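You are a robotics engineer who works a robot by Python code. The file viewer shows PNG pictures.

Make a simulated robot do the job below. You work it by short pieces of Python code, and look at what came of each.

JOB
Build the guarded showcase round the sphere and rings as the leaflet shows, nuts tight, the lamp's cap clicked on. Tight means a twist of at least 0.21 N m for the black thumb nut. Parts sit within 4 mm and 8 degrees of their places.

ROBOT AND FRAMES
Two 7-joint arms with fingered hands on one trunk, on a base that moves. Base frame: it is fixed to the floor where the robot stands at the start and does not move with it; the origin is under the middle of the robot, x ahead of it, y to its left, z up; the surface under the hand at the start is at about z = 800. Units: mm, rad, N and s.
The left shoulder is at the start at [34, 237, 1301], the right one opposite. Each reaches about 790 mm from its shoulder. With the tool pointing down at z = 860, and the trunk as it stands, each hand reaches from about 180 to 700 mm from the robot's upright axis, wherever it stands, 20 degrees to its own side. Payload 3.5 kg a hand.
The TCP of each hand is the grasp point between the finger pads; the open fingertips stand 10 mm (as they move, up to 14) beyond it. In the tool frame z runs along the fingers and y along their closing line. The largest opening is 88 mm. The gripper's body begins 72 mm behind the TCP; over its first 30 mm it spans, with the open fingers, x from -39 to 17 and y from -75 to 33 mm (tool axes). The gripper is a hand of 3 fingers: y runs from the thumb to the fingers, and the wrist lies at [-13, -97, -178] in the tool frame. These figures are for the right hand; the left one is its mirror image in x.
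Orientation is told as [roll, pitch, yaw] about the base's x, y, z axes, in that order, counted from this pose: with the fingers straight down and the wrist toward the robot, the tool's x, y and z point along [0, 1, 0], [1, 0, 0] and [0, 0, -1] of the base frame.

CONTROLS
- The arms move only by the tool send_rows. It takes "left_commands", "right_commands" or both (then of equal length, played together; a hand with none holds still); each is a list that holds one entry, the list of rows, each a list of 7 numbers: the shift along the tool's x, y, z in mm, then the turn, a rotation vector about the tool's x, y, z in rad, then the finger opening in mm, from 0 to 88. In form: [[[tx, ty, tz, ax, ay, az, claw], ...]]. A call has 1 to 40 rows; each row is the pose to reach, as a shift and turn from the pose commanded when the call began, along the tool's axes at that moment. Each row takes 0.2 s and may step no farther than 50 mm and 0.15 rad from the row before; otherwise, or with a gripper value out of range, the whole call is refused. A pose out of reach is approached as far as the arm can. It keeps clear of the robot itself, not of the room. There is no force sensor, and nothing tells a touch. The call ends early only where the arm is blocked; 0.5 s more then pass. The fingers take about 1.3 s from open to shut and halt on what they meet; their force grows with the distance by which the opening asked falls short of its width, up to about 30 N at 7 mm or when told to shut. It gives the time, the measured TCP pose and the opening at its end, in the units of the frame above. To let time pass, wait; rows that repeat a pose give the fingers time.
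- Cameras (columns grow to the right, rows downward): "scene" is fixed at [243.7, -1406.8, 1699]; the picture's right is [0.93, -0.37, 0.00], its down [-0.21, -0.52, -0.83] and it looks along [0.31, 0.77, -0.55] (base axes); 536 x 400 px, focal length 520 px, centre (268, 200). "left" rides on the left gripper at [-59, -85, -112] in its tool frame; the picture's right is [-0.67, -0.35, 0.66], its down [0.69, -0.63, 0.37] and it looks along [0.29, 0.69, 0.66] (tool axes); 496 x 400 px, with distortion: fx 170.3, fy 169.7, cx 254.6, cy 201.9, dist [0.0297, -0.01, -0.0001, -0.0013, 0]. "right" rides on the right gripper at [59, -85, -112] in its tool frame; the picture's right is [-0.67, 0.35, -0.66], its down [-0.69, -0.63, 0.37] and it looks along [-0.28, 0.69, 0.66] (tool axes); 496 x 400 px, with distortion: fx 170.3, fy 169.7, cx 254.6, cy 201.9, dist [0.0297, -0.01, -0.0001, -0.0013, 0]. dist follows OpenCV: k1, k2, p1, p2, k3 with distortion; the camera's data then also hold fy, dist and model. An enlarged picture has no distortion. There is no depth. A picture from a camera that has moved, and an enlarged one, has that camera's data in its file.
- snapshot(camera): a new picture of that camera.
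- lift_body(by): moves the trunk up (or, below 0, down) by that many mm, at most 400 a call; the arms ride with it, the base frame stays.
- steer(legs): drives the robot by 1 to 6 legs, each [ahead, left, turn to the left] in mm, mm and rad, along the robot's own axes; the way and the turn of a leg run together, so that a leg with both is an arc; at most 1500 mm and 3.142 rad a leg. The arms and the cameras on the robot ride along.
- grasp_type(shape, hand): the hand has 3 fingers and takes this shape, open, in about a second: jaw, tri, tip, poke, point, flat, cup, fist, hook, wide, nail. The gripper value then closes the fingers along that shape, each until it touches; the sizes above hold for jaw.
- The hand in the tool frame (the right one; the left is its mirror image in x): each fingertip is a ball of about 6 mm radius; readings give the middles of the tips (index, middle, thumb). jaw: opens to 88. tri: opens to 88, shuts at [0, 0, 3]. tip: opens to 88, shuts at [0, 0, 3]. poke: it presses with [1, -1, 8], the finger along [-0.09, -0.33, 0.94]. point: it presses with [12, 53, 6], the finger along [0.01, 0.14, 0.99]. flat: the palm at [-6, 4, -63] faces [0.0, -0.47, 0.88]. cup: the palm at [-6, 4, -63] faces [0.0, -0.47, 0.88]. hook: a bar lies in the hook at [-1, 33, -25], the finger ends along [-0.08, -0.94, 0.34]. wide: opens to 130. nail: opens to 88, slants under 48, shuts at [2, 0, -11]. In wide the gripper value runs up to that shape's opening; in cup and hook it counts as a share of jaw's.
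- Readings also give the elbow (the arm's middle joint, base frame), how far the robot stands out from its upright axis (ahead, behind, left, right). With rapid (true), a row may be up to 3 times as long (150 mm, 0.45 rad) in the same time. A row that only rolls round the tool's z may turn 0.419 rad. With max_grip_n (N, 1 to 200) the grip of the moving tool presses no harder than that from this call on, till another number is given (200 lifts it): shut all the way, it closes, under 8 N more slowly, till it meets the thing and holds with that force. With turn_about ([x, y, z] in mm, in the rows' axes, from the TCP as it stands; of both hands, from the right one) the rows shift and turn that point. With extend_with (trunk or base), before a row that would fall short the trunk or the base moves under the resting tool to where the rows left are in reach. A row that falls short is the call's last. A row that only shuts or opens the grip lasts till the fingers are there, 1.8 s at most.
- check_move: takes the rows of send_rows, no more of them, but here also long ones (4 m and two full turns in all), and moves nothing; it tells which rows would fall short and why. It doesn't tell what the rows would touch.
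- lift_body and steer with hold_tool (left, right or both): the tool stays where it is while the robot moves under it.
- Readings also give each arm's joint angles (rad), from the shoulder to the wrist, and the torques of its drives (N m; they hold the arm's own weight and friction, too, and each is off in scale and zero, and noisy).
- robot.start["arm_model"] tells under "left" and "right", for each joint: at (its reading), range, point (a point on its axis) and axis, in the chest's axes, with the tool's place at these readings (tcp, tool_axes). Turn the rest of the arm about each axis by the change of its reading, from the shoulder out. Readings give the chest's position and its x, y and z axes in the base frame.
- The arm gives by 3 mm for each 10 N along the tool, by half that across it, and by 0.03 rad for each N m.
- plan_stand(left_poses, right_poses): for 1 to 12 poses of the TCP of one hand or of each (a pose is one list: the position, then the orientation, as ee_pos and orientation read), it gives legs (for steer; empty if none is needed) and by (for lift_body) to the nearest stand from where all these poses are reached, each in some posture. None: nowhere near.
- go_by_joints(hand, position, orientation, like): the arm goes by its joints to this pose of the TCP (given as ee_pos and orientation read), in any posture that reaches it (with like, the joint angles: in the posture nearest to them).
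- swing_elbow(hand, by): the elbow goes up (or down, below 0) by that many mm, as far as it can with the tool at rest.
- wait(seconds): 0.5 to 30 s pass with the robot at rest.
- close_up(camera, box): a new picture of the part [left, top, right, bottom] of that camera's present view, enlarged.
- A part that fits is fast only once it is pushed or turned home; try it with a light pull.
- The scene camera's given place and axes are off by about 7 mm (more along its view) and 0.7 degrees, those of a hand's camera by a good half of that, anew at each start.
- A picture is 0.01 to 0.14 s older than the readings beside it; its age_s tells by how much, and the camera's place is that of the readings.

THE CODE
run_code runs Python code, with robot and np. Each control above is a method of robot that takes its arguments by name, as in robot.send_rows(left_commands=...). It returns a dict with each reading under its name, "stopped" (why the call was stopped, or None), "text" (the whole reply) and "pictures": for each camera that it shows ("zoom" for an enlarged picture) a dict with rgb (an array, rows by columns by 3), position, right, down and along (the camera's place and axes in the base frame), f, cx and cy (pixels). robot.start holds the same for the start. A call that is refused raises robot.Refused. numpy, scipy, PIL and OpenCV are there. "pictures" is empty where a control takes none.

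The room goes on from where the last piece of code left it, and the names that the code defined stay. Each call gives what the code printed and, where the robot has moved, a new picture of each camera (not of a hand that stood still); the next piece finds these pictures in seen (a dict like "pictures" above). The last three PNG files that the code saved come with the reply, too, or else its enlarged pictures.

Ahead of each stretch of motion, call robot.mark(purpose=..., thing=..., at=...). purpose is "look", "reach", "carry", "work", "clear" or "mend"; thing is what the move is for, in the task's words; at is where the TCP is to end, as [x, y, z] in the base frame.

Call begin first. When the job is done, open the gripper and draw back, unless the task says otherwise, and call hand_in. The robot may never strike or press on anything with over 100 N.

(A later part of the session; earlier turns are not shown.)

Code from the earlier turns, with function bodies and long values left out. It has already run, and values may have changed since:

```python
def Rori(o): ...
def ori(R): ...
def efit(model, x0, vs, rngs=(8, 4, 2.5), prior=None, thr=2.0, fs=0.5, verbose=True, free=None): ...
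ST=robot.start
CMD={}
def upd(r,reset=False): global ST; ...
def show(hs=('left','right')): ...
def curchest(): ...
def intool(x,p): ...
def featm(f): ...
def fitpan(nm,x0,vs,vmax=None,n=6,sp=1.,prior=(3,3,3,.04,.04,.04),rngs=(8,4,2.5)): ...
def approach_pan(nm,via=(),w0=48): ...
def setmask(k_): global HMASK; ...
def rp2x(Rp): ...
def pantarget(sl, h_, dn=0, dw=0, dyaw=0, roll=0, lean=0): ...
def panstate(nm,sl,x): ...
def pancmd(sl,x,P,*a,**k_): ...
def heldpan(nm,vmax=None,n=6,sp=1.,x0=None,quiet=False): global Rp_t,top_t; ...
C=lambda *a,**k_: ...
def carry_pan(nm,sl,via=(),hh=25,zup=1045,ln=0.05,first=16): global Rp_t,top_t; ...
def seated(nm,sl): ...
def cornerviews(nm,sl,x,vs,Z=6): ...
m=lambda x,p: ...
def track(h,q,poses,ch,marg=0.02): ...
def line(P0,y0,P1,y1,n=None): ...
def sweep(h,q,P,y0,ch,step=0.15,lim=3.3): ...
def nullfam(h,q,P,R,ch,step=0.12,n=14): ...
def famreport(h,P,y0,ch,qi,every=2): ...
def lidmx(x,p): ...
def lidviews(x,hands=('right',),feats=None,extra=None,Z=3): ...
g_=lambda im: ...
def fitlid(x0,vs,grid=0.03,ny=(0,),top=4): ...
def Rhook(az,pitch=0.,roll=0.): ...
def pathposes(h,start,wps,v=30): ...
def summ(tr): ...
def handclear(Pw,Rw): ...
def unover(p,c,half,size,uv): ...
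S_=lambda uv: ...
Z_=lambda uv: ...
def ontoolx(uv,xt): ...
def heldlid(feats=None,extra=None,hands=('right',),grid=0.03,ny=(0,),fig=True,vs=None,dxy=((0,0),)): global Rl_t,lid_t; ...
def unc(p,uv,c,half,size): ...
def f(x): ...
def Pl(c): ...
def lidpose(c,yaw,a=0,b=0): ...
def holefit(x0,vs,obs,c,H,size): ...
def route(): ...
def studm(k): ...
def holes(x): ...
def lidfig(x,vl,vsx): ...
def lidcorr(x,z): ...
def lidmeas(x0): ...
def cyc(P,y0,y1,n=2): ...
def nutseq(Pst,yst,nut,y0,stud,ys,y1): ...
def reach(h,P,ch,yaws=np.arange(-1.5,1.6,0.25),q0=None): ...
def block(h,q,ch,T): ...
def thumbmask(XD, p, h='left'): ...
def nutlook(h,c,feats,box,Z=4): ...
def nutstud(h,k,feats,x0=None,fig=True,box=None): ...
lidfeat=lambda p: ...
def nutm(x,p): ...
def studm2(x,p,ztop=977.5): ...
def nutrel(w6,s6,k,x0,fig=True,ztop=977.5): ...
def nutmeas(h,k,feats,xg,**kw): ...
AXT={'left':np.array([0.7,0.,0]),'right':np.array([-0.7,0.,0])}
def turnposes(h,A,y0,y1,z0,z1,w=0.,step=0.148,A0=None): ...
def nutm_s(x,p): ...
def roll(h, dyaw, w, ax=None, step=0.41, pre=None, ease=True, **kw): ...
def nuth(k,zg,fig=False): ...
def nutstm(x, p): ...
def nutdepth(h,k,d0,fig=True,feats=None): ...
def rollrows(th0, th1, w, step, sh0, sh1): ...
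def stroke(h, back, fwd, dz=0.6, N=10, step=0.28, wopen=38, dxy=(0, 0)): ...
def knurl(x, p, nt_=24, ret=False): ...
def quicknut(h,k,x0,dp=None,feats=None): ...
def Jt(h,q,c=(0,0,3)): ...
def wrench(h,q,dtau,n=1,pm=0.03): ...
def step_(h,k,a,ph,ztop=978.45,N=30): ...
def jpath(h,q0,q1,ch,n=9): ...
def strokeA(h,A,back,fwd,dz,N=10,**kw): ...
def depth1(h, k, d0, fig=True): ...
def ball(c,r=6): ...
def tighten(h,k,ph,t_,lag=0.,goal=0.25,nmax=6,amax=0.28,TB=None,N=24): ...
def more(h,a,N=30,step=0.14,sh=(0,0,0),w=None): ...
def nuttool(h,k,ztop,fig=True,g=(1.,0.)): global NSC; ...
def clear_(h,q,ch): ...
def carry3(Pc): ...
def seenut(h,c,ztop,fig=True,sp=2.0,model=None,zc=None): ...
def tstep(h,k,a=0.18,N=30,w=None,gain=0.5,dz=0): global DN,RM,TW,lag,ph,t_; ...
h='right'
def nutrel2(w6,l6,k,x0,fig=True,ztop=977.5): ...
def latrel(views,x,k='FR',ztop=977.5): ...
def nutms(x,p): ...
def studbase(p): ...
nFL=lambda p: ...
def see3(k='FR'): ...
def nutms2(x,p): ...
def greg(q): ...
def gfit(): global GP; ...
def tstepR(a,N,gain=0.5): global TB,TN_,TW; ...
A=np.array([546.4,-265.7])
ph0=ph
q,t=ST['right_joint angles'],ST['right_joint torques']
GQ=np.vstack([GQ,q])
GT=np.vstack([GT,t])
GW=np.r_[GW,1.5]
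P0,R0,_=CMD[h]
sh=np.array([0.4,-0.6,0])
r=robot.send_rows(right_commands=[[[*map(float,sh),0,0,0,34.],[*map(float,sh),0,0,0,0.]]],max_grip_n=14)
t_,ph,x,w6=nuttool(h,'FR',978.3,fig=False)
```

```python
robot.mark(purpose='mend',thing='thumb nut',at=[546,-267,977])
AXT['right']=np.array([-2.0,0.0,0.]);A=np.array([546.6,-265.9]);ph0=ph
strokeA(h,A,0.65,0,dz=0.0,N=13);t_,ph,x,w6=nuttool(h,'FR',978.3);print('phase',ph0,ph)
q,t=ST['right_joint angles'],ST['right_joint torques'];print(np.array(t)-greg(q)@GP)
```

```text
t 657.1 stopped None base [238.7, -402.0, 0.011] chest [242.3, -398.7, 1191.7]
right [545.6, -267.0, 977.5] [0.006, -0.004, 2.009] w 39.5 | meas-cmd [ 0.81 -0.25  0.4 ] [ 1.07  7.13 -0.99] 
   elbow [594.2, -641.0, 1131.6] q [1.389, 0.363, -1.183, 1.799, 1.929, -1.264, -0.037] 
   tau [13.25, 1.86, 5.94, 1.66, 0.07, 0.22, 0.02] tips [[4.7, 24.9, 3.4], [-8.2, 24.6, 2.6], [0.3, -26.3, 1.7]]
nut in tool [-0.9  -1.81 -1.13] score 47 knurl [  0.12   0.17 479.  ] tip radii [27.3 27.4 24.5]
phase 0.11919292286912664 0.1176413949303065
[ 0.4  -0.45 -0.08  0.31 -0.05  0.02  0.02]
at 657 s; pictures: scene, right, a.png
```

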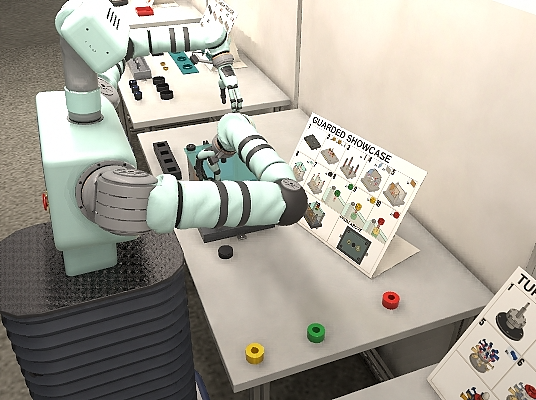

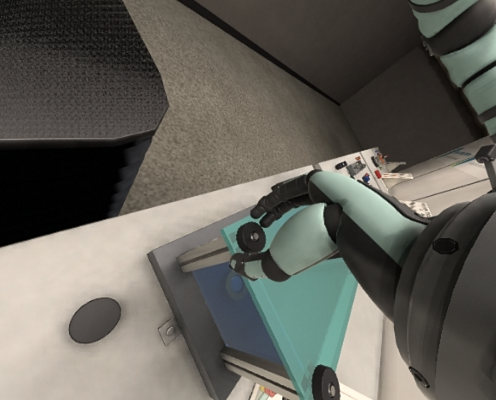

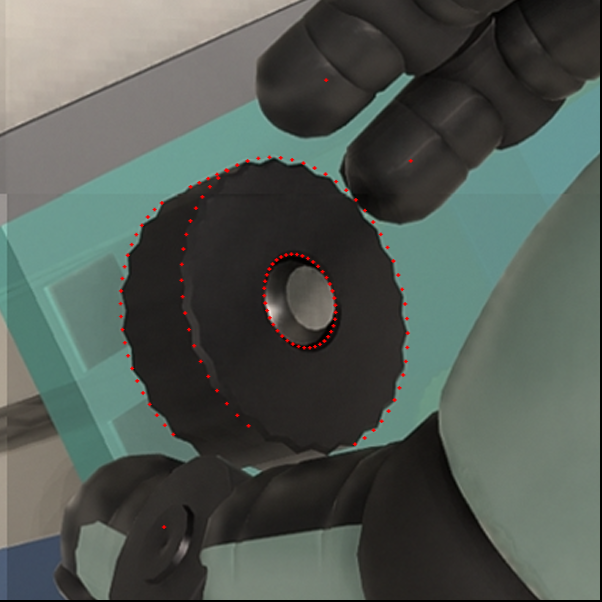

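```python
robot.mark(purpose='work',thing='thumb nut',at=[546,-267,977])
GQ=np.vstack([GQ,q]);GT=np.vstack([GT,t]);GW=np.r_[GW,1.5];gfit()
TB=np.array(ST['right_joint torques']);P0,R0,_=CMD[h];sh=np.array([0.9,-0.8,0.4])
r=robot.send_rows(right_commands=[[[*map(float,sh),0,0,0,34.],[*map(float,sh),0,0,0,0.]]],max_grip_n=15);upd(r);CMD[h]=[P0+R0@sh,R0,0.];show((h,))
t_,ph,x,w6=nuttool(h,'FR',978.3,fig=False);lag=0;PICS=[];LOGT=[]
if NSC[0]>30 and abs(t_[0]-AXT[h][0])<2.5 and abs(t_[1])<3:
    for N in (19,22,24):
        ok=tstepR(0.16,N,0.4)
        if not ok or TW>0.38: break
```

```text
[ 2.72  0.69  1.   -0.29 -0.05 -0.06 -0.2  -0.01  0.24  0.04  0.    0.02]
[[-0.35  0.38 -0.15 -0.31  0.04  0.08 -0.01]
 [ 0.04  0.58  0.21  0.19  0.    0.05 -0.02]
 [-0.12  0.21  0.02  0.09 -0.03  0.07  0.01]
 [-0.32 -0.3   0.28 -0.01 -0.01  0.08  0.01]
 [-0.32  0.5   0.01  0.14  0.07 -0.03 -0.01]
 [-0.5  -0.43  0.06 -0.23  0.07 -0.06 -0.03]
 [-0.21  0.71 -0.08 -0.31 -0.15 -0.28 -0.  ]
 [-0.13 -0.5  -0.23 -0.08  0.11 -0.05 -0.03]
 [-0.28 -0.28 -0.28  0.11  0.11  0.13 -0.  ]
 [ 0.35 -0.34  0.13  0.17  0.11 -0.19 -0.06]
 [ 0.4  -0.24 -0.1   0.   -0.   -0.03  0.04]
 [ 0.3  -0.38 -0.05  0.25 -0.04  0.02  0.02]]
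t 658.5 stopped None base [238.7, -402.0, 0.011] chest [242.1, -398.4, 1191.6]
right [545.2, -267.8, 975.2] [0.006, -0.002, 2.007] w 23.3 | meas-cmd [ 0.88  0.06 -1.5 ] [-0.73  6.28 -2.99] 
   elbow [592.3, -643.5, 1126.2] q [1.388, 0.367, -1.185, 1.803, 1.927, -1.264, -0.035] 
   tau [12.74, 3.24, 6.26, 1.32, 0.01, 0.17, -0.01] tips [[5.4, 15.8, 2.9], [-9.8, 16.8, 2.8], [0.8, -16.3, 1.9]]
nut in tool [-3.64  1.67 -1.92] score 49 knurl [  0.11   0.17 332.  ] tip radii [16.8 16.3 18.5]
yaw 1.852 defl 2 w 19.5 tau [13.53, 4.25, 7.86, -0.21, -1.01, 0.32, -0.04] tips [[5.2, 15.1, 2.2], [-9.0, 16.6, 3.2], [-2.2, -16.0, 2.5]] None
nut in tool [-4.46  0.35 -1.67] score 42 knurl [  0.1    0.17 348.  ] tip radii [17.6 16.9 16.5]
   step 0.16 nut 0.016 lag 0.144 r 16.9 wrench [-6.02  0.74 -1.9  -0.    0.    0.14]
   ==> model wrench [-5.81  0.95 -2.02 -0.   -0.    0.14] sd 0.07 total 1.78
yaw 1.696 defl 6 w 18.4 tau [13.38, 5.52, 7.79, -1.83, -1.48, -0.06, -0.07] tips [[6.5, 11.5, 2.6], [-10.0, 17.2, 3.1], [1.7, -15.4, 1.5]] None
nut in tool [-6.03  1.21 -1.73] score 26 knurl [  0.09   0.15 270.  ] tip radii [16.2 16.5 18.3]
   step 0.16 nut 0.005 lag 0.299 r 17.3 wrench [-8.35  1.72 -0.73 -0.    0.01  0.21]
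   ==> model wrench [-7.89  1.68 -1.21 -0.    0.    0.19] sd 0.07 total 1.79
at 660 s; pictures: scene, right, a.png
```

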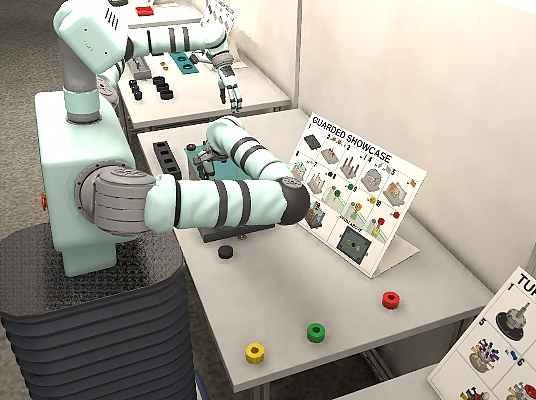

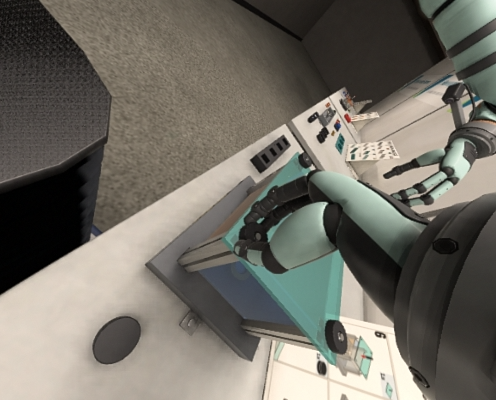

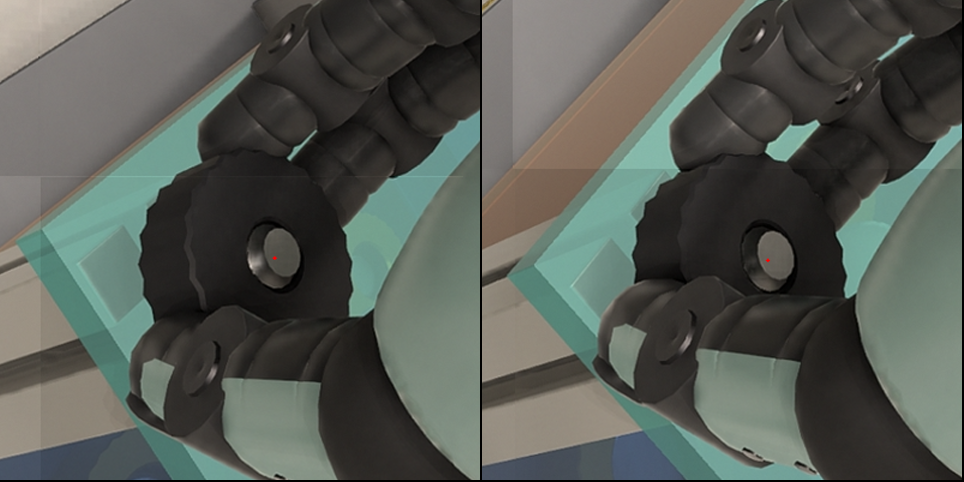

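```python
AXT['right']=np.array([-1.5,0.0,0.])
ok=tstepR(0.14,22,0.75)
```

```text
yaw 1.552 defl 2 w 16.6 tau [14.09, 5.69, 7.44, -2.47, -2.06, -0.77, -0.19] tips [[6.3, 10.1, 2.2], [-9.3, 15.1, 3.6], [1.7, -12.9, 2.4]] None
nut in tool [-5.86  1.2  -1.69] score 18 knurl [  0.11   0.15 242.  ] tip radii [15.1 14.3 16. ]
   step 0.14 nut -0.015 lag 0.454 r 15.3 wrench [-10.95   2.91   0.67  -0.    -0.     0.13]
   ==> model wrench [-10.28   2.56  -0.13   0.    -0.     0.12] sd 0.07 total 1.77
at 661 s; pictures: scene, right, a.png
```

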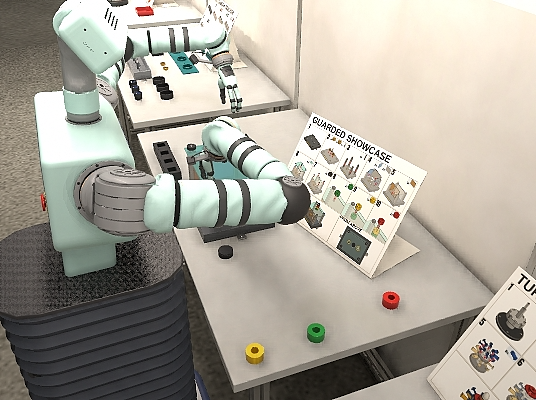

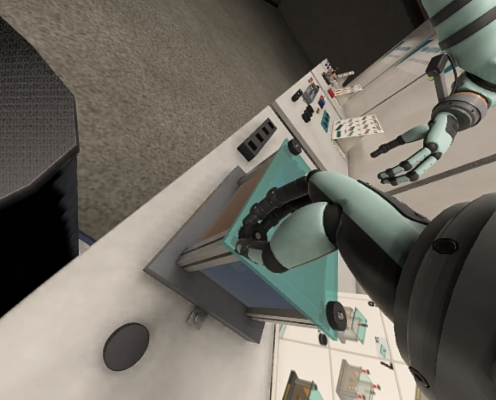

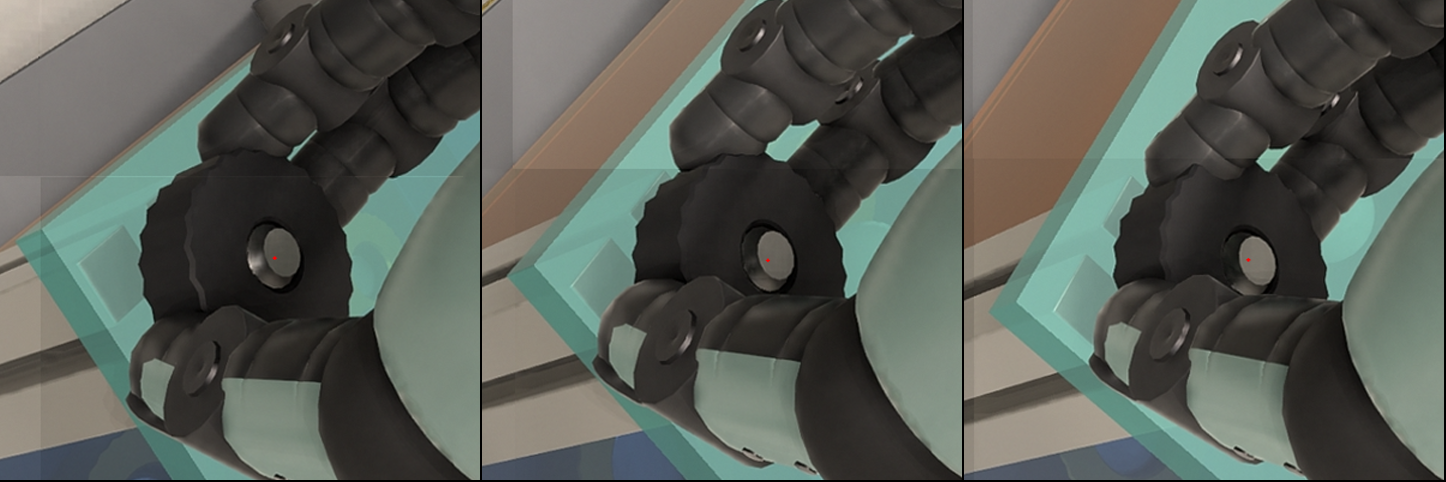

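```python
robot.mark(purpose='mend',thing='thumb nut',at=[546,-267,977])
AXT['right']=np.array([-1.0,0.0,0.]);A=np.array([546.3,-266.9]);ph0=ph
strokeA(h,A,0.45,0,dz=-0.2,N=13);t_,ph,x,w6=nuttool(h,'FR',978.3);print('phase',ph0,ph);xf=efit(nutm,x,[w6],prior=[4,4,4,0,0],rngs=(3,2),verbose=False);print('free',intool(xf,w6)[0],CMD[h][0])
q,t=ST['right_joint angles'],ST['right_joint torques'];print(np.array(t)-greg(q)@GP)
```

```text
t 663.4 stopped None base [238.6, -402.0, 0.011] chest [243.1, -397.6, 1192.5]
right [547.8, -267.8, 977.1] [0.001, -0.004, 2.001] w 37.9 | meas-cmd [ 2.41 -0.48  0.2 ] [3.22 2.58 1.  ] 
   elbow [600.4, -639.8, 1134.1] q [1.412, 0.374, -1.208, 1.798, 1.929, -1.23, -0.044] 
   tau [12.63, 1.99, 6.27, 1.21, 0.17, 0.19, -0.01] tips [[6.1, 24.7, 3.2], [-9.2, 24.9, 3.7], [0.2, -25.5, 3.2]]
nut in tool [-1.85  1.65 -1.36] score 56 knurl [  0.11   0.19 568.  ] tip radii [24.4 24.4 27.2]
phase 0.1070455004478932 0.10714844659214079
free [-2.08  2.01 -0.91] [ 545.39 -267.32  976.9 ]
[-0.38 -0.39  0.23 -0.1   0.07 -0.01 -0.01]
at 663 s; pictures: scene, right, a.png
```

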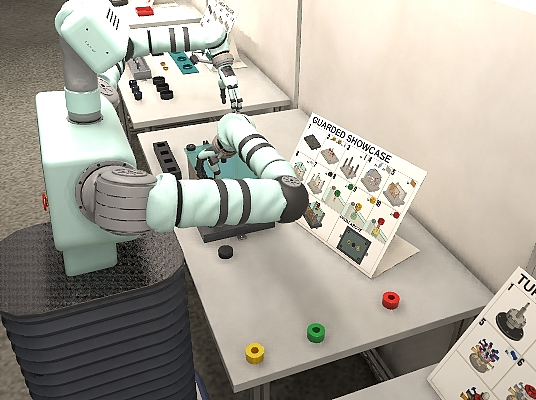

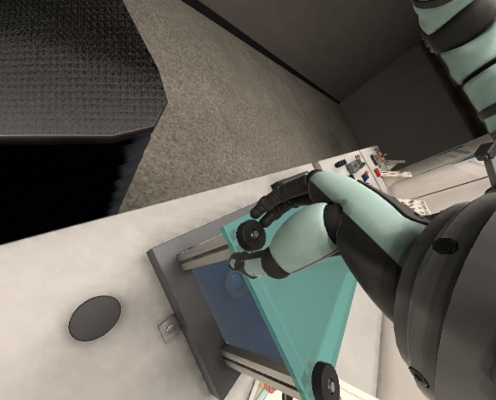

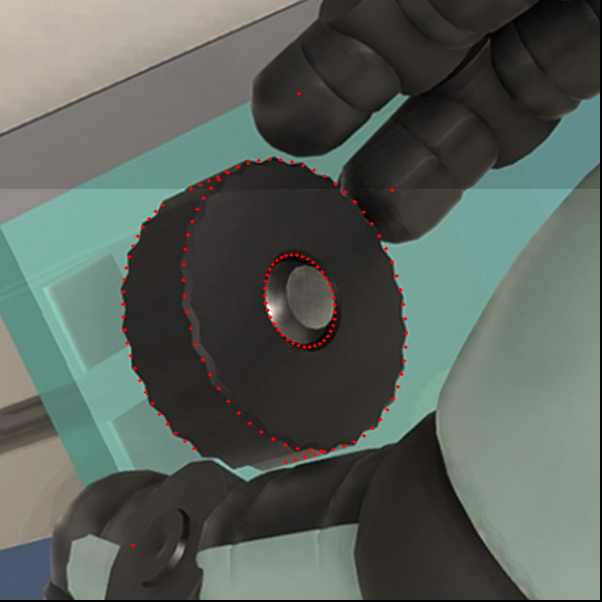

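```python
robot.mark(purpose='work',thing='thumb nut',at=[546,-267,977])
GQ=np.vstack([GQ,q]);GT=np.vstack([GT,t]);GW=np.r_[GW,1.]
TB=np.array(ST['right_joint torques']);P0,R0,_=CMD[h];sh=np.array([-1.3,2.0,0.])
r=robot.send_rows(right_commands=[[[*map(float,sh),0,0,0,34.],[*map(float,sh),0,0,0,0.]]],max_grip_n=13);upd(r);CMD[h]=[P0+R0@sh,R0,0.];show((h,))
t_,ph,x,w6=nuttool(h,'FR',978.3);lag=0;PICS=[];LOGT=[]
q,t=ST['right_joint angles'],ST['right_joint torques'];print(wrench(h,q,np.array(t)-greg(q)@GP)[0])
```

```text
t 664.8 stopped None base [238.7, -402.0, 0.011] chest [243.1, -397.4, 1192.5]
right [546.6, -265.6, 976.2] [0.001, -0.001, 1.999] w 20.5 | meas-cmd [ 0.86 -0.64 -0.7 ] [ 0.49  1.33 -1.  ] 
   elbow [597.5, -636.2, 1137.6] q [1.414, 0.367, -1.21, 1.794, 1.925, -1.229, -0.038] 
   tau [12.32, 2.91, 6.07, 1.49, 0.1, 0.18, -0.01] tips [[5.3, 13.9, 2.4], [-9.2, 14.1, 1.8], [0.0, -19.9, 2.9]]
nut in tool [ 0.01 -2.78 -1.54] score 46 knurl [  0.12   0.18 372.  ] tip radii [17.5 19.2 17.1]
[ 0.13 -0.29  0.01 -0.   -0.   -0.01]
at 665 s; pictures: scene, right, a.png
```

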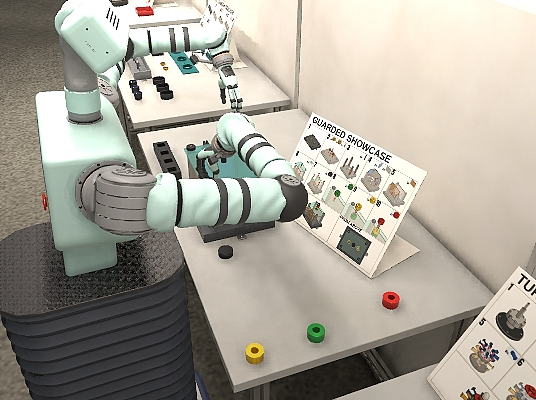

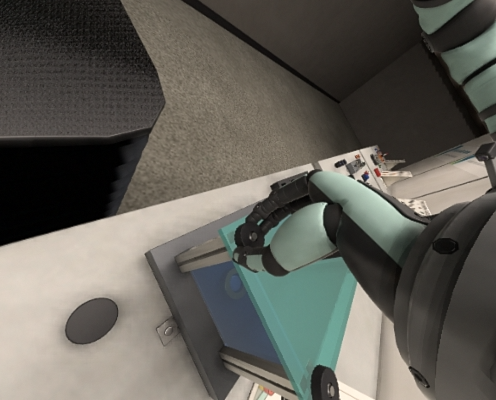

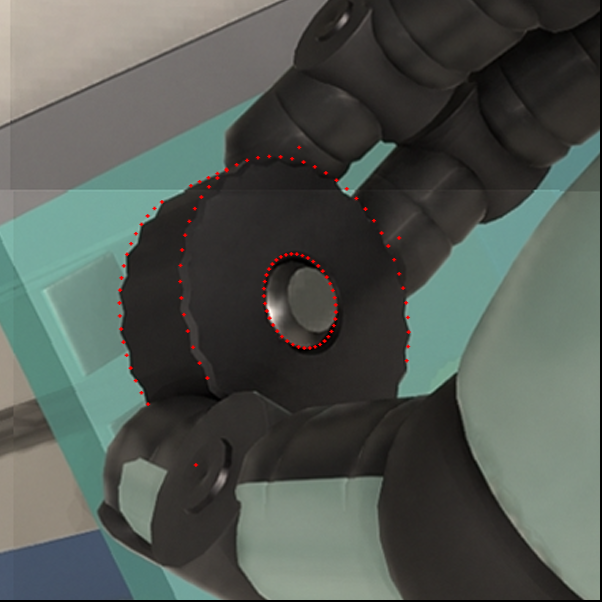

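```python
for N in (18,21):
    ok=tstepR(0.16,N,0.5)
    if not ok or TW>0.38 or abs(t_[0]+1)>2: break
```

```text
yaw 1.836 defl -4 w 15.9 tau [13.65, 2.6, 7.2, 0.94, -0.21, 0.4, -0.03] tips [[6.2, 11.0, 3.3], [-9.6, 12.1, 3.0], [-2.7, -16.3, 2.3]] None
nut in tool [-2.29 -1.56 -1.43] score 43 knurl [  0.12   0.14 378.  ] tip radii [15.2 15.5 14.7]
   step 0.16 nut 0.000 lag 0.160 r 15.0 wrench [-2.15  0.91 -1.69  0.   -0.    0.03]
   ==> model wrench [-1.67  0.72 -2.1   0.   -0.   -0.01] sd 0.07 total 1.77
at 666 s; pictures: scene, right, a.png
```

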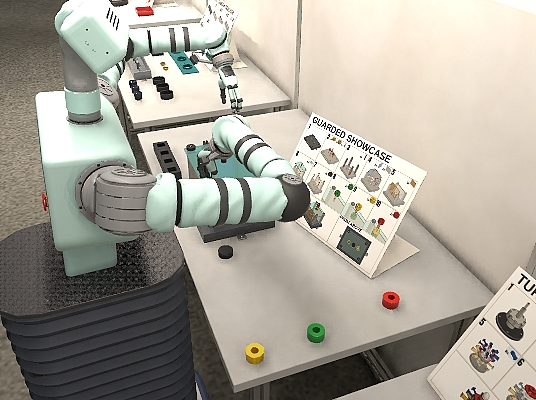

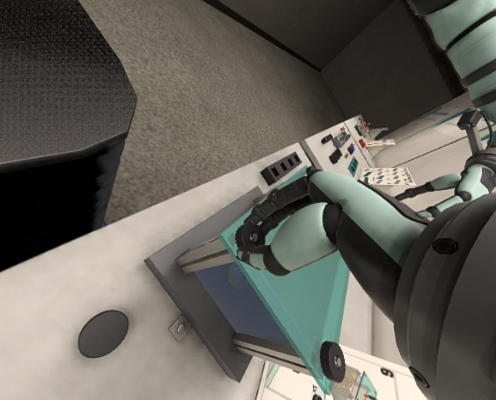

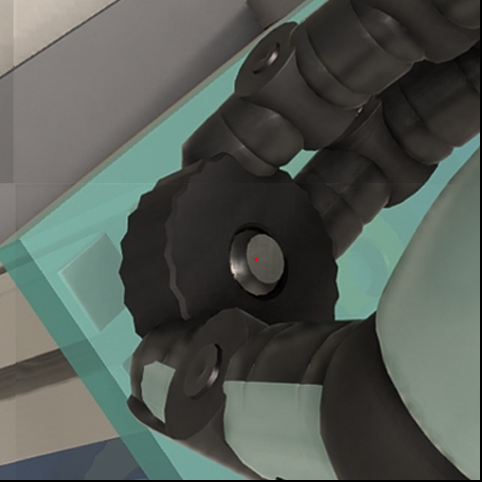

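```python
ok=tstepR(0.16,20,0.4)
```

```text
yaw 1.682 defl 2 w 14.2 tau [13.2, 5.31, 7.9, -1.74, -1.26, -0.13, -0.03] tips [[2.2, 9.2, 3.1], [-9.6, 12.8, 2.4], [-4.8, -16.5, 2.1]] None
nut in tool [-5.15 -1.43 -1.42] score 42 knurl [  0.1    0.14 355.  ] tip radii [12.9 14.9 15.1]
   step 0.16 nut 0.023 lag 0.296 r 14.5 wrench [-7.6   1.1  -1.11 -0.    0.    0.26]
   ==> model wrench [-6.94  0.55 -1.85 -0.    0.    0.21] sd 0.07 total 1.80
at 667 s; pictures: scene, right, a.png
```

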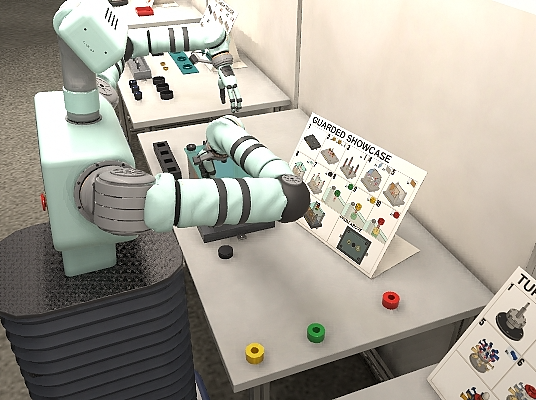

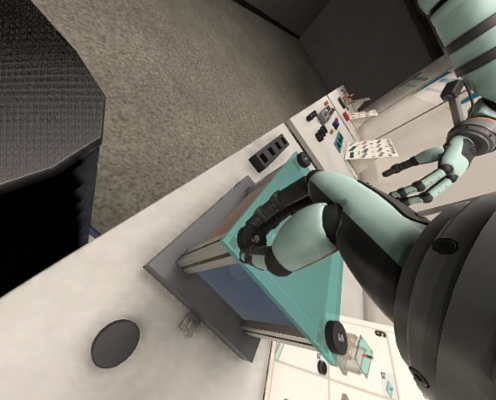

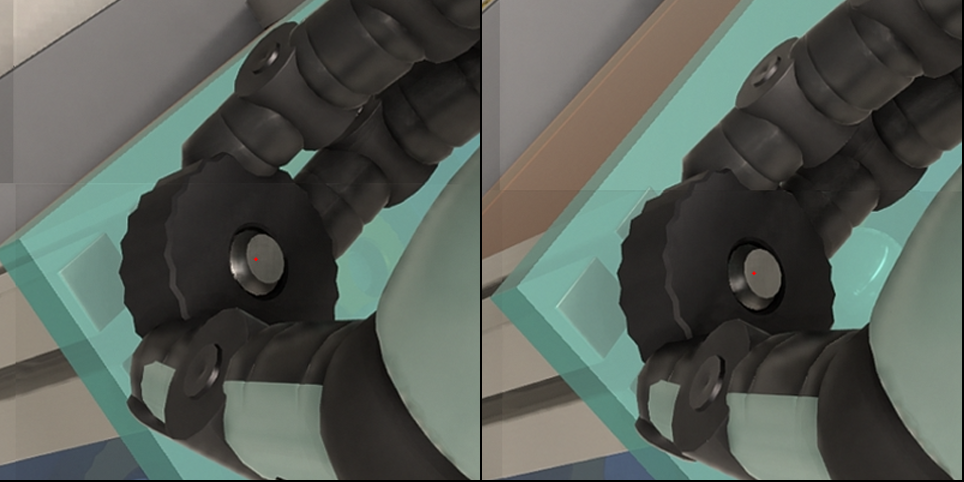

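```python
ok=tstepR(0.13,21,0.6)
```

```text
yaw 1.551 defl 1 w 13.4 tau [12.48, 1.57, 5.67, 2.54, 0.53, 0.51, 0.12] tips [[2.8, 12.7, 3.0], [-9.2, 6.9, 1.5], [1.5, -16.9, 1.3]] None
nut in tool [ 3.63 -2.5  -1.49] score 44 knurl [  0.05   0.17 376.  ] tip radii [15.2 15.9 14.6]
   step 0.13 nut 0.045 lag 0.382 r 15.1 wrench [ 2.38  0.16  0.24 -0.   -0.    0.06]
   ==> model wrench [ 3.15 -0.66 -0.66 -0.   -0.    0.02] sd 0.07 total 1.84
at 667 s; pictures: scene, right, left, a.png
```

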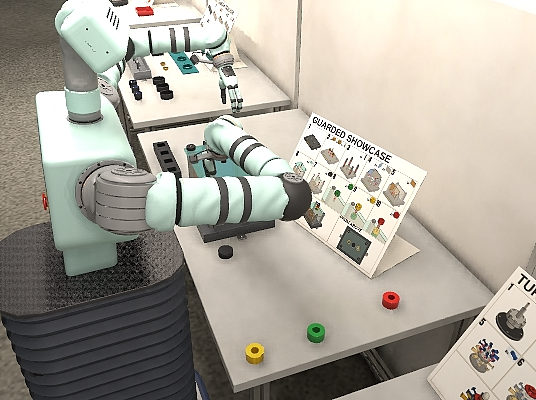

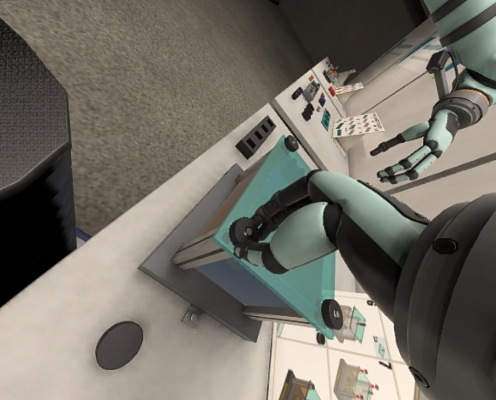

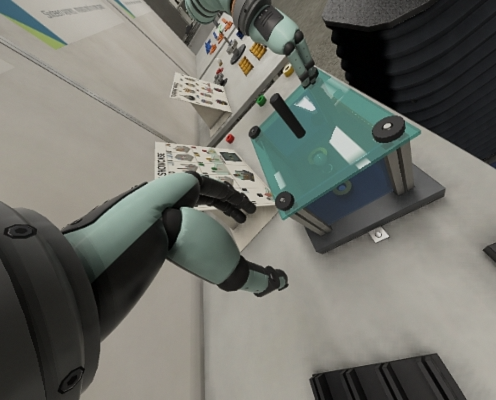

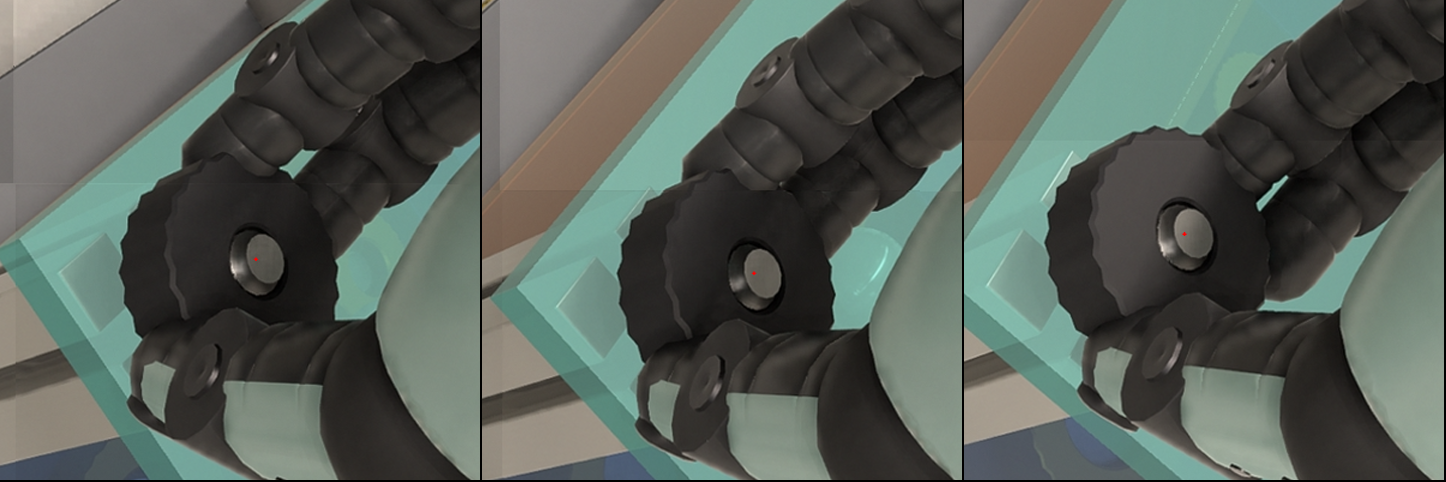

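```python
ch=curchest();q0=np.array(ST['right_joint angles']);Pc=CMD[h][0];y0=ori(CMD[h][1])[2];wk=1/np.array([1500,1500,1000,1000,100,100,50.])
print('left success',Jt('left',[1.293,0.841,-1.093,1.482,2.677,-1.908,-0.941])[:,0],(Jt('left',[1.293,0.841,-1.093,1.482,2.677,-1.908,-0.941])[:,0]**2@wk*1e3).round(2))
for ys in(np.arange(y0,3.35,0.15),np.arange(y0,0.1,-0.15)):
    tr=track(h,q0,[(Pc,Rori([0,0,y])) for y in ys],ch)
    for y,t in zip(ys,tr): J=Jt(h,t[0]);print('%.2f'%y,J[:,0],'cx %.2f cy %.2f'%(J[:,0]**2@wk*1e3,J[:,1]**2@wk*1e3),t[1],'lim %.2f obs %.0f'%(t[2],t[3]),t[6].round())
```

```text
left success [ 0.22 -0.22  0.19 -0.04 -0.    0.13 -0.03] 0.28
1.55 [-0.11 -0.42 -0.1   0.37  0.18  0.12  0.03] cx 0.75 cy 0.27 True lim 0.55 obs 75 [ 600. -646. 1147.]
1.70 [-0.12 -0.37 -0.12  0.37  0.18  0.08  0.03] cx 0.68 cy 0.32 True lim 0.61 obs 75 [ 600. -645. 1147.]
1.85 [-0.13 -0.32 -0.14  0.36  0.18  0.04  0.03] cx 0.60 cy 0.39 True lim 0.67 obs 75 [ 600. -641. 1145.]
2.00 [-0.14 -0.26 -0.16  0.33  0.18  0.01  0.03] cx 0.52 cy 0.45 True lim 0.73 obs 75 [ 599. -634. 1143.]
2.15 [-0.14 -0.19 -0.17  0.29  0.16 -0.03  0.03] cx 0.45 cy 0.51 True lim 0.74 obs 75 [ 599. -625. 1140.]
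2.30 [-0.14 -0.12 -0.18  0.25  0.14 -0.05  0.03] cx 0.37 cy 0.57 True lim 0.67 obs 76 [ 598. -614. 1139.]
2.45 [-0.14 -0.05 -0.18  0.21  0.12 -0.07  0.03] cx 0.31 cy 0.62 True lim 0.56 obs 76 [ 597. -601. 1139.]
2.60 [-0.13  0.02 -0.18  0.16  0.09 -0.09  0.03] cx 0.26 cy 0.66 True lim 0.47 obs 73 [ 595. -587. 1141.]
2.75 [-0.12  0.09 -0.18  0.12  0.06 -0.1   0.03] cx 0.23 cy 0.68 True lim 0.37 obs 66 [ 593. -573. 1144.]
2.90 [-0.11  0.16 -0.18  0.07  0.03 -0.12  0.03] cx 0.22 cy 0.67 True lim 0.29 obs 60 [ 591. -557. 1148.]
3.05 [-0.1   0.22 -0.18  0.03  0.   -0.12  0.03] cx 0.25 cy 0.64 True lim 0.21 obs 54 [ 587. -542. 1152.]
3.20 [-0.08  0.28 -0.18 -0.01 -0.03 -0.13  0.03] cx 0.29 cy 0.59 True lim 0.13 obs 48 [ 583. -527. 1157.]
1.55 [-0.11 -0.42 -0.1   0.37  0.18  0.12  0.03] cx 0.75 cy 0.27 True lim 0.55 obs 75 [ 600. -646. 1147.]
1.40 [-0.1  -0.45 -0.06  0.37  0.16  0.15  0.03] cx 0.80 cy 0.25 True lim 0.51 obs 76 [ 601. -644. 1151.]
1.25 [-0.08 -0.48 -0.02  0.35  0.14  0.17  0.03] cx 0.81 cy 0.25 True lim 0.47 obs 76 [ 601. -639. 1155.]
1.10 [-0.06 -0.49  0.02  0.32  0.12  0.19  0.03] cx 0.77 cy 0.29 True lim 0.45 obs 75 [ 602. -630. 1158.]
0.95 [-0.04 -0.49  0.07  0.28  0.08  0.19  0.03] cx 0.70 cy 0.36 True lim 0.44 obs 75 [ 602. -620. 1163.]
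0.80 [-0.02 -0.48  0.11  0.23  0.05  0.18  0.03] cx 0.61 cy 0.44 True lim 0.43 obs 75 [ 602. -607. 1169.]
0.65 [-0.   -0.45  0.15  0.18  0.01  0.17  0.03] cx 0.50 cy 0.52 True lim 0.44 obs 74 [ 602. -592. 1177.]
0.50 [ 0.02 -0.41  0.19  0.12 -0.02  0.15  0.03] cx 0.41 cy 0.59 True lim 0.46 obs 74 [ 600. -576. 1187.]
0.35 [ 0.04 -0.36  0.22  0.07 -0.06  0.12  0.03] cx 0.34 cy 0.64 True lim 0.49 obs 74 [ 597. -559. 1198.]
0.20 [ 0.06 -0.29  0.24  0.   -0.09  0.09  0.03] cx 0.30 cy 0.66 True lim 0.31 obs 75 [ 593. -542. 1211.]
at 667 s; pictures: none, as the robot has not moved
```

```python
robot.mark(purpose='mend',thing='thumb nut',at=[546,-267,977])
AXT['right']=np.array([-0.8,0.0,0.]);A=np.array([546.8,-265.7]);ph0=ph
strokeA(h,A,3.05-y0,0,dz=0.0,N=13);t_,ph,x,w6=nuttool(h,'FR',978.3);print('phase',ph0,ph);xf=efit(nutm,x,[w6],prior=[4,4,4,0,0],rngs=(3,2),verbose=False);print('free',intool(xf,w6)[0],CMD[h][0])
q,t=ST['right_joint angles'],ST['right_joint torques'];print(np.array(t)-greg(q)@GP)
```

```text
t 669.9 stopped None base [238.7, -402.0, 0.011] chest [242.6, -396.8, 1192.9]
right [548.9, -267.1, 976.5] [-0.001, -0.009, 3.051] w 38.6 | meas-cmd [ 2.17 -0.6  -0.4 ] [1.81 8.87 1.  ] 
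   elbow [587.7, -548.8, 1150.6] q [1.527, 0.089, -1.199, 1.285, 2.651, -1.967, -0.911] 
   tau [13.85, 2.15, 5.3, 1.4, 0.27, 0.17, 0.03] tips [[4.9, 25.3, 2.5], [-8.5, 24.4, 2.8], [-0.2, -25.3, 1.8]]
nut in tool [-1.17  2.34 -1.46] score 62 knurl [  0.06   0.17 573.  ] tip radii [23.8 23.2 27.7]
phase 0.05122917250803518 0.05846870694275394
free [-1.03  2.16 -1.74] [ 546.73 -266.5   976.9 ]
[ 0.38 -0.43 -0.31  0.13 -0.01  0.04  0.03]
at 670 s; pictures: scene, right, a.png
```

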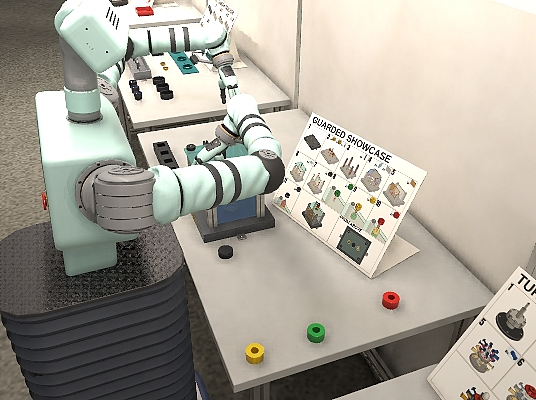

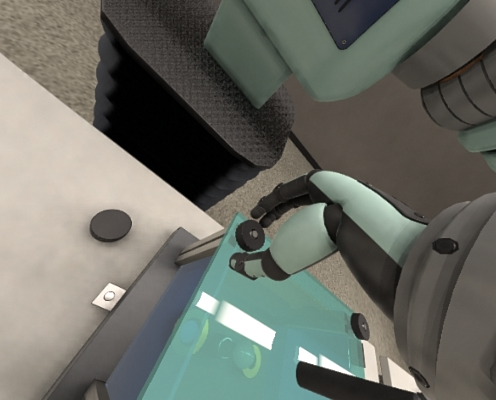

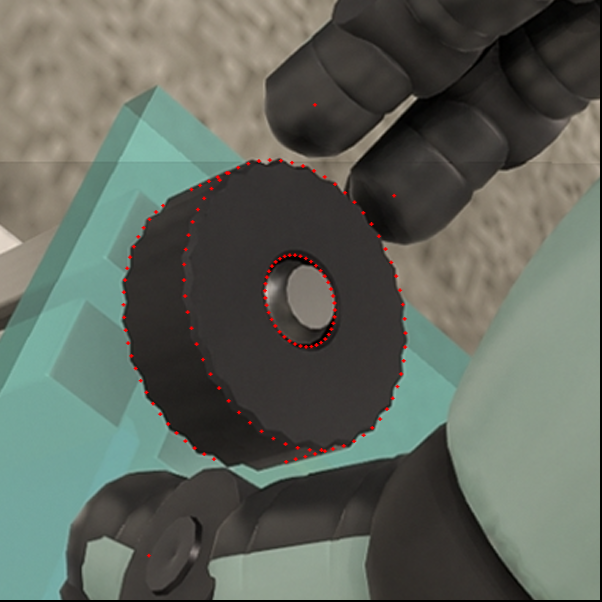

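```python
robot.mark(purpose='work',thing='thumb nut',at=[546,-267,977])
GQ=np.vstack([GQ,q]);GT=np.vstack([GT,t]);GW=np.r_[GW,1.5];gfit()
TB=np.array(ST['right_joint torques']);P0,R0,_=CMD[h];sh=np.array([-0.3,1.8,0.])
r=robot.send_rows(right_commands=[[[*map(float,sh),0,0,0,34.],[*map(float,sh),0,0,0,0.]]],max_grip_n=14);upd(r);CMD[h]=[P0+R0@sh,R0,0.];show((h,))
t_,ph,x,w6=nuttool(h,'FR',978.3,fig=False);lag=0;PICS=[];LOGT=[]
if NSC[0]>30 and abs(t_[0]-AXT[h][0])<2.0 and abs(t_[1])<3:
    for N in (19,22):
        ok=tstepR(0.16,N,0.5)
        if not ok or TW>0.38: break
```

```text
[ 2.73  0.79  0.9  -0.25 -0.   -0.05 -0.3  -0.02  0.26  0.04  0.01  0.02]
[[-0.37  0.48 -0.13 -0.32  0.03  0.07 -0.02]
 [ 0.02  0.67  0.22  0.18 -0.    0.04 -0.03]
 [-0.14  0.3   0.03  0.08 -0.04  0.06  0.  ]
 [-0.35 -0.22  0.31 -0.02 -0.01  0.07  0.  ]
 [-0.36  0.58  0.04  0.14  0.08 -0.03 -0.02]
 [-0.53 -0.36  0.1  -0.24  0.07 -0.06 -0.04]
 [-0.24  0.79 -0.05 -0.32 -0.15 -0.28 -0.01]
 [-0.17 -0.42 -0.21 -0.1   0.1  -0.06 -0.04]
 [-0.31 -0.2  -0.26  0.09  0.1   0.11 -0.01]
 [ 0.31 -0.26  0.15  0.16  0.11 -0.21 -0.07]
 [ 0.37 -0.16 -0.06 -0.01 -0.01 -0.04  0.03]
 [ 0.27 -0.3  -0.02  0.24 -0.04  0.01  0.01]
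 [-0.41 -0.32  0.27 -0.11  0.06 -0.02 -0.02]
 [ 0.35 -0.34 -0.28  0.11 -0.01  0.03  0.02]]
t 671.3 stopped None base [238.7, -402.0, 0.011] chest [242.3, -396.8, 1192.9]
right [547.1, -268.5, 976.9] [0.002, -0.006, 3.047] w 20.1 | meas-cmd [ 2.14 -2.47  0.  ] [-1.43  6.16 -2.99] 
   elbow [587.7, -548.8, 1150.6] q [1.527, 0.091, -1.199, 1.292, 2.649, -1.963, -0.904] 
   tau [13.06, 3.4, 5.72, 0.9, 0.09, 0.08, -0.04] tips [[5.3, 14.9, 4.4], [-8.9, 15.6, 3.2], [-0.1, -17.9, 2.6]]
nut in tool [-3.16 -0.88 -1.41] score 40 knurl [  0.06   0.19 345.  ] tip radii [17.9 17.4 17.3]
at 671 s; pictures: scene, right, 4183_zoom.png, 4184_zoom.png, 4185_zoom.png
```

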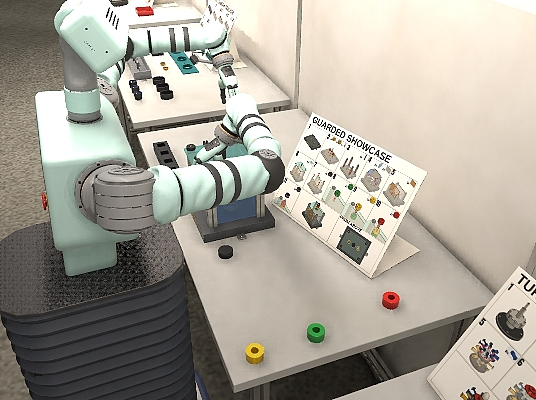

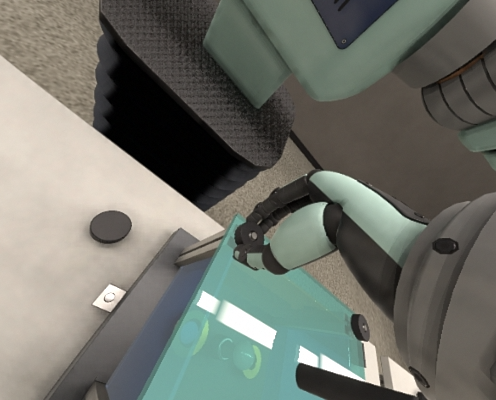

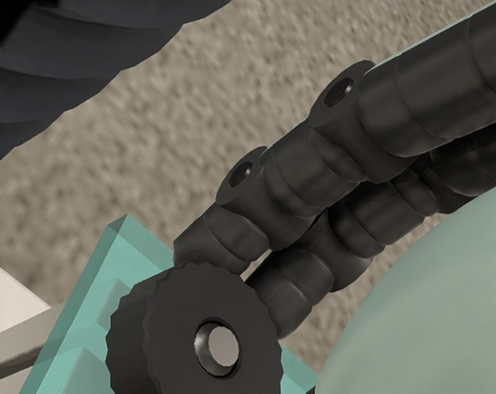

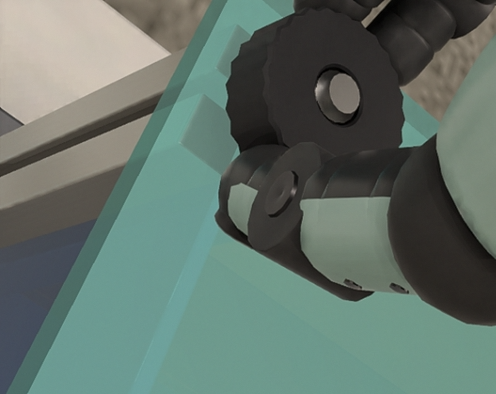

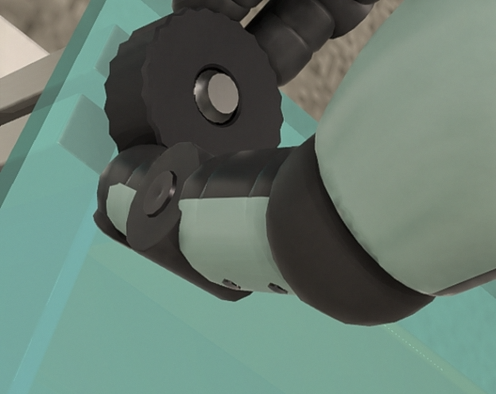

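```python
ok=tstepR(0.15,18,0.75)
if ok and abs(t_[0]+0.8)<2: ok=tstepR(0.16,22,0.5)
```

```text
yaw 2.896 defl -4 w 17.6 tau [14.09, 0.94, 6.26, 1.56, 0.79, 0.95, -0.02] tips [[7.7, 12.5, 4.1], [-10.9, 13.4, 2.8], [-2.4, -17.9, 3.1]] None
nut in tool [-3.96 -1.37 -1.16] score 42 knurl [  0.04   0.16 369.  ] tip radii [18.1 16.3 16.6]
   step 0.15 nut 0.019 lag 0.131 r 16.9 wrench [-3.17  2.5  -1.59 -0.   -0.    0.03]
   ==> model wrench [-3.1   2.82 -0.99 -0.   -0.    0.06] sd 0.07 total 1.86
at 672 s; pictures: scene, right, a.png
```

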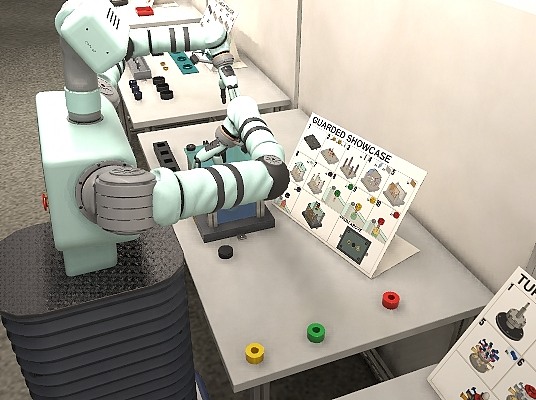

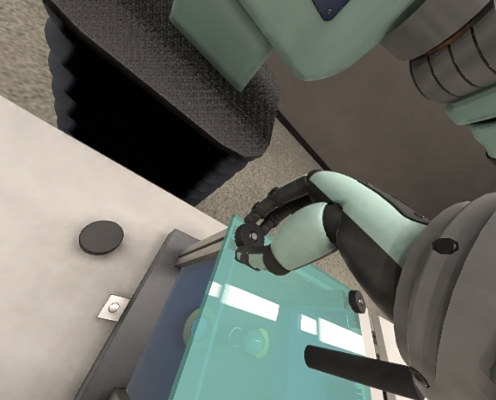

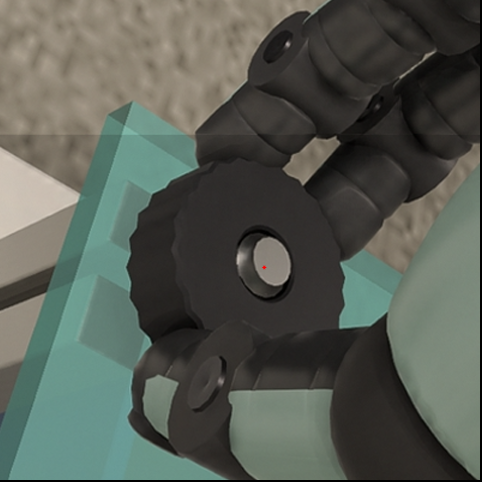

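```python
ok=tstepR(0.16,21,0.5)
```

```text
yaw 2.746 defl 6 w 16.5 tau [12.9, 1.1, 6.48, 1.63, 0.37, 1.08, 0.01] tips [[2.5, 14.7, 4.2], [-8.7, 13.3, 2.1], [-1.7, -19.2, 2.7]] None
nut in tool [ 0.18 -2.73 -1.17] score 38 knurl [  0.04   0.18 402.  ] tip radii [17.6 18.3 16.6]
   step 0.16 nut -0.002 lag 0.293 r 17.3 wrench [-4.63  2.7   0.27 -0.   -0.    0.13]
   ==> model wrench [-4.44  3.04  0.93 -0.   -0.    0.16] sd 0.07 total 1.86
at 673 s; pictures: scene, right, a.png
```

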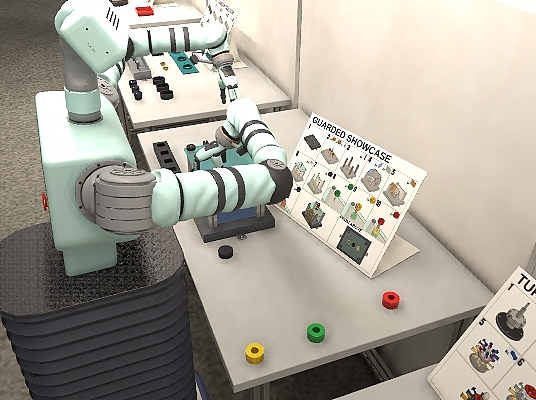

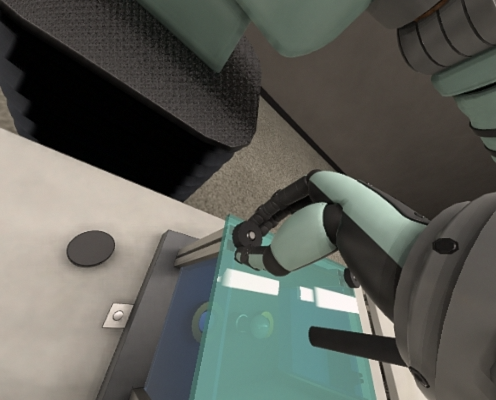

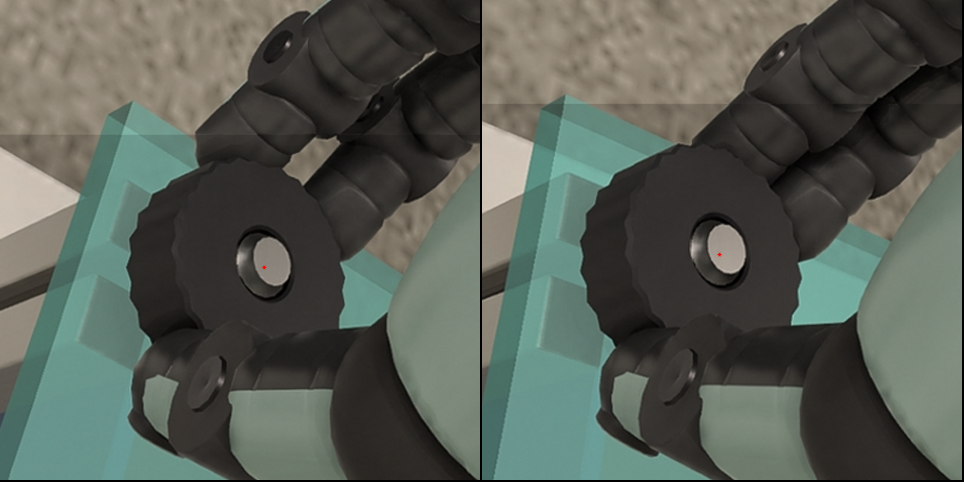

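```python
ok=tstepR(0.16,24,0.6)
```

```text
yaw 2.58 defl 0 w 15.6 tau [12.1, 1.07, 5.23, 3.03, 1.45, 0.23, 0.25] tips [[1.4, 13.6, 3.1], [-9.8, 11.1, 1.3], [-2.1, -17.7, 2.1]] None
nut in tool [ 2.23 -2.16 -1.34] score 44 knurl [  0.05   0.18 405.  ] tip radii [15.8 17.9 16.1]
   step 0.16 nut -0.015 lag 0.468 r 16.5 wrench [ 5.58  3.05 -1.51 -0.   -0.    0.02]
   ==> model wrench [ 5.91  3.37 -0.81 -0.    0.    0.03] sd 0.07 total 1.84
at 674 s; pictures: scene, right, a.png
```

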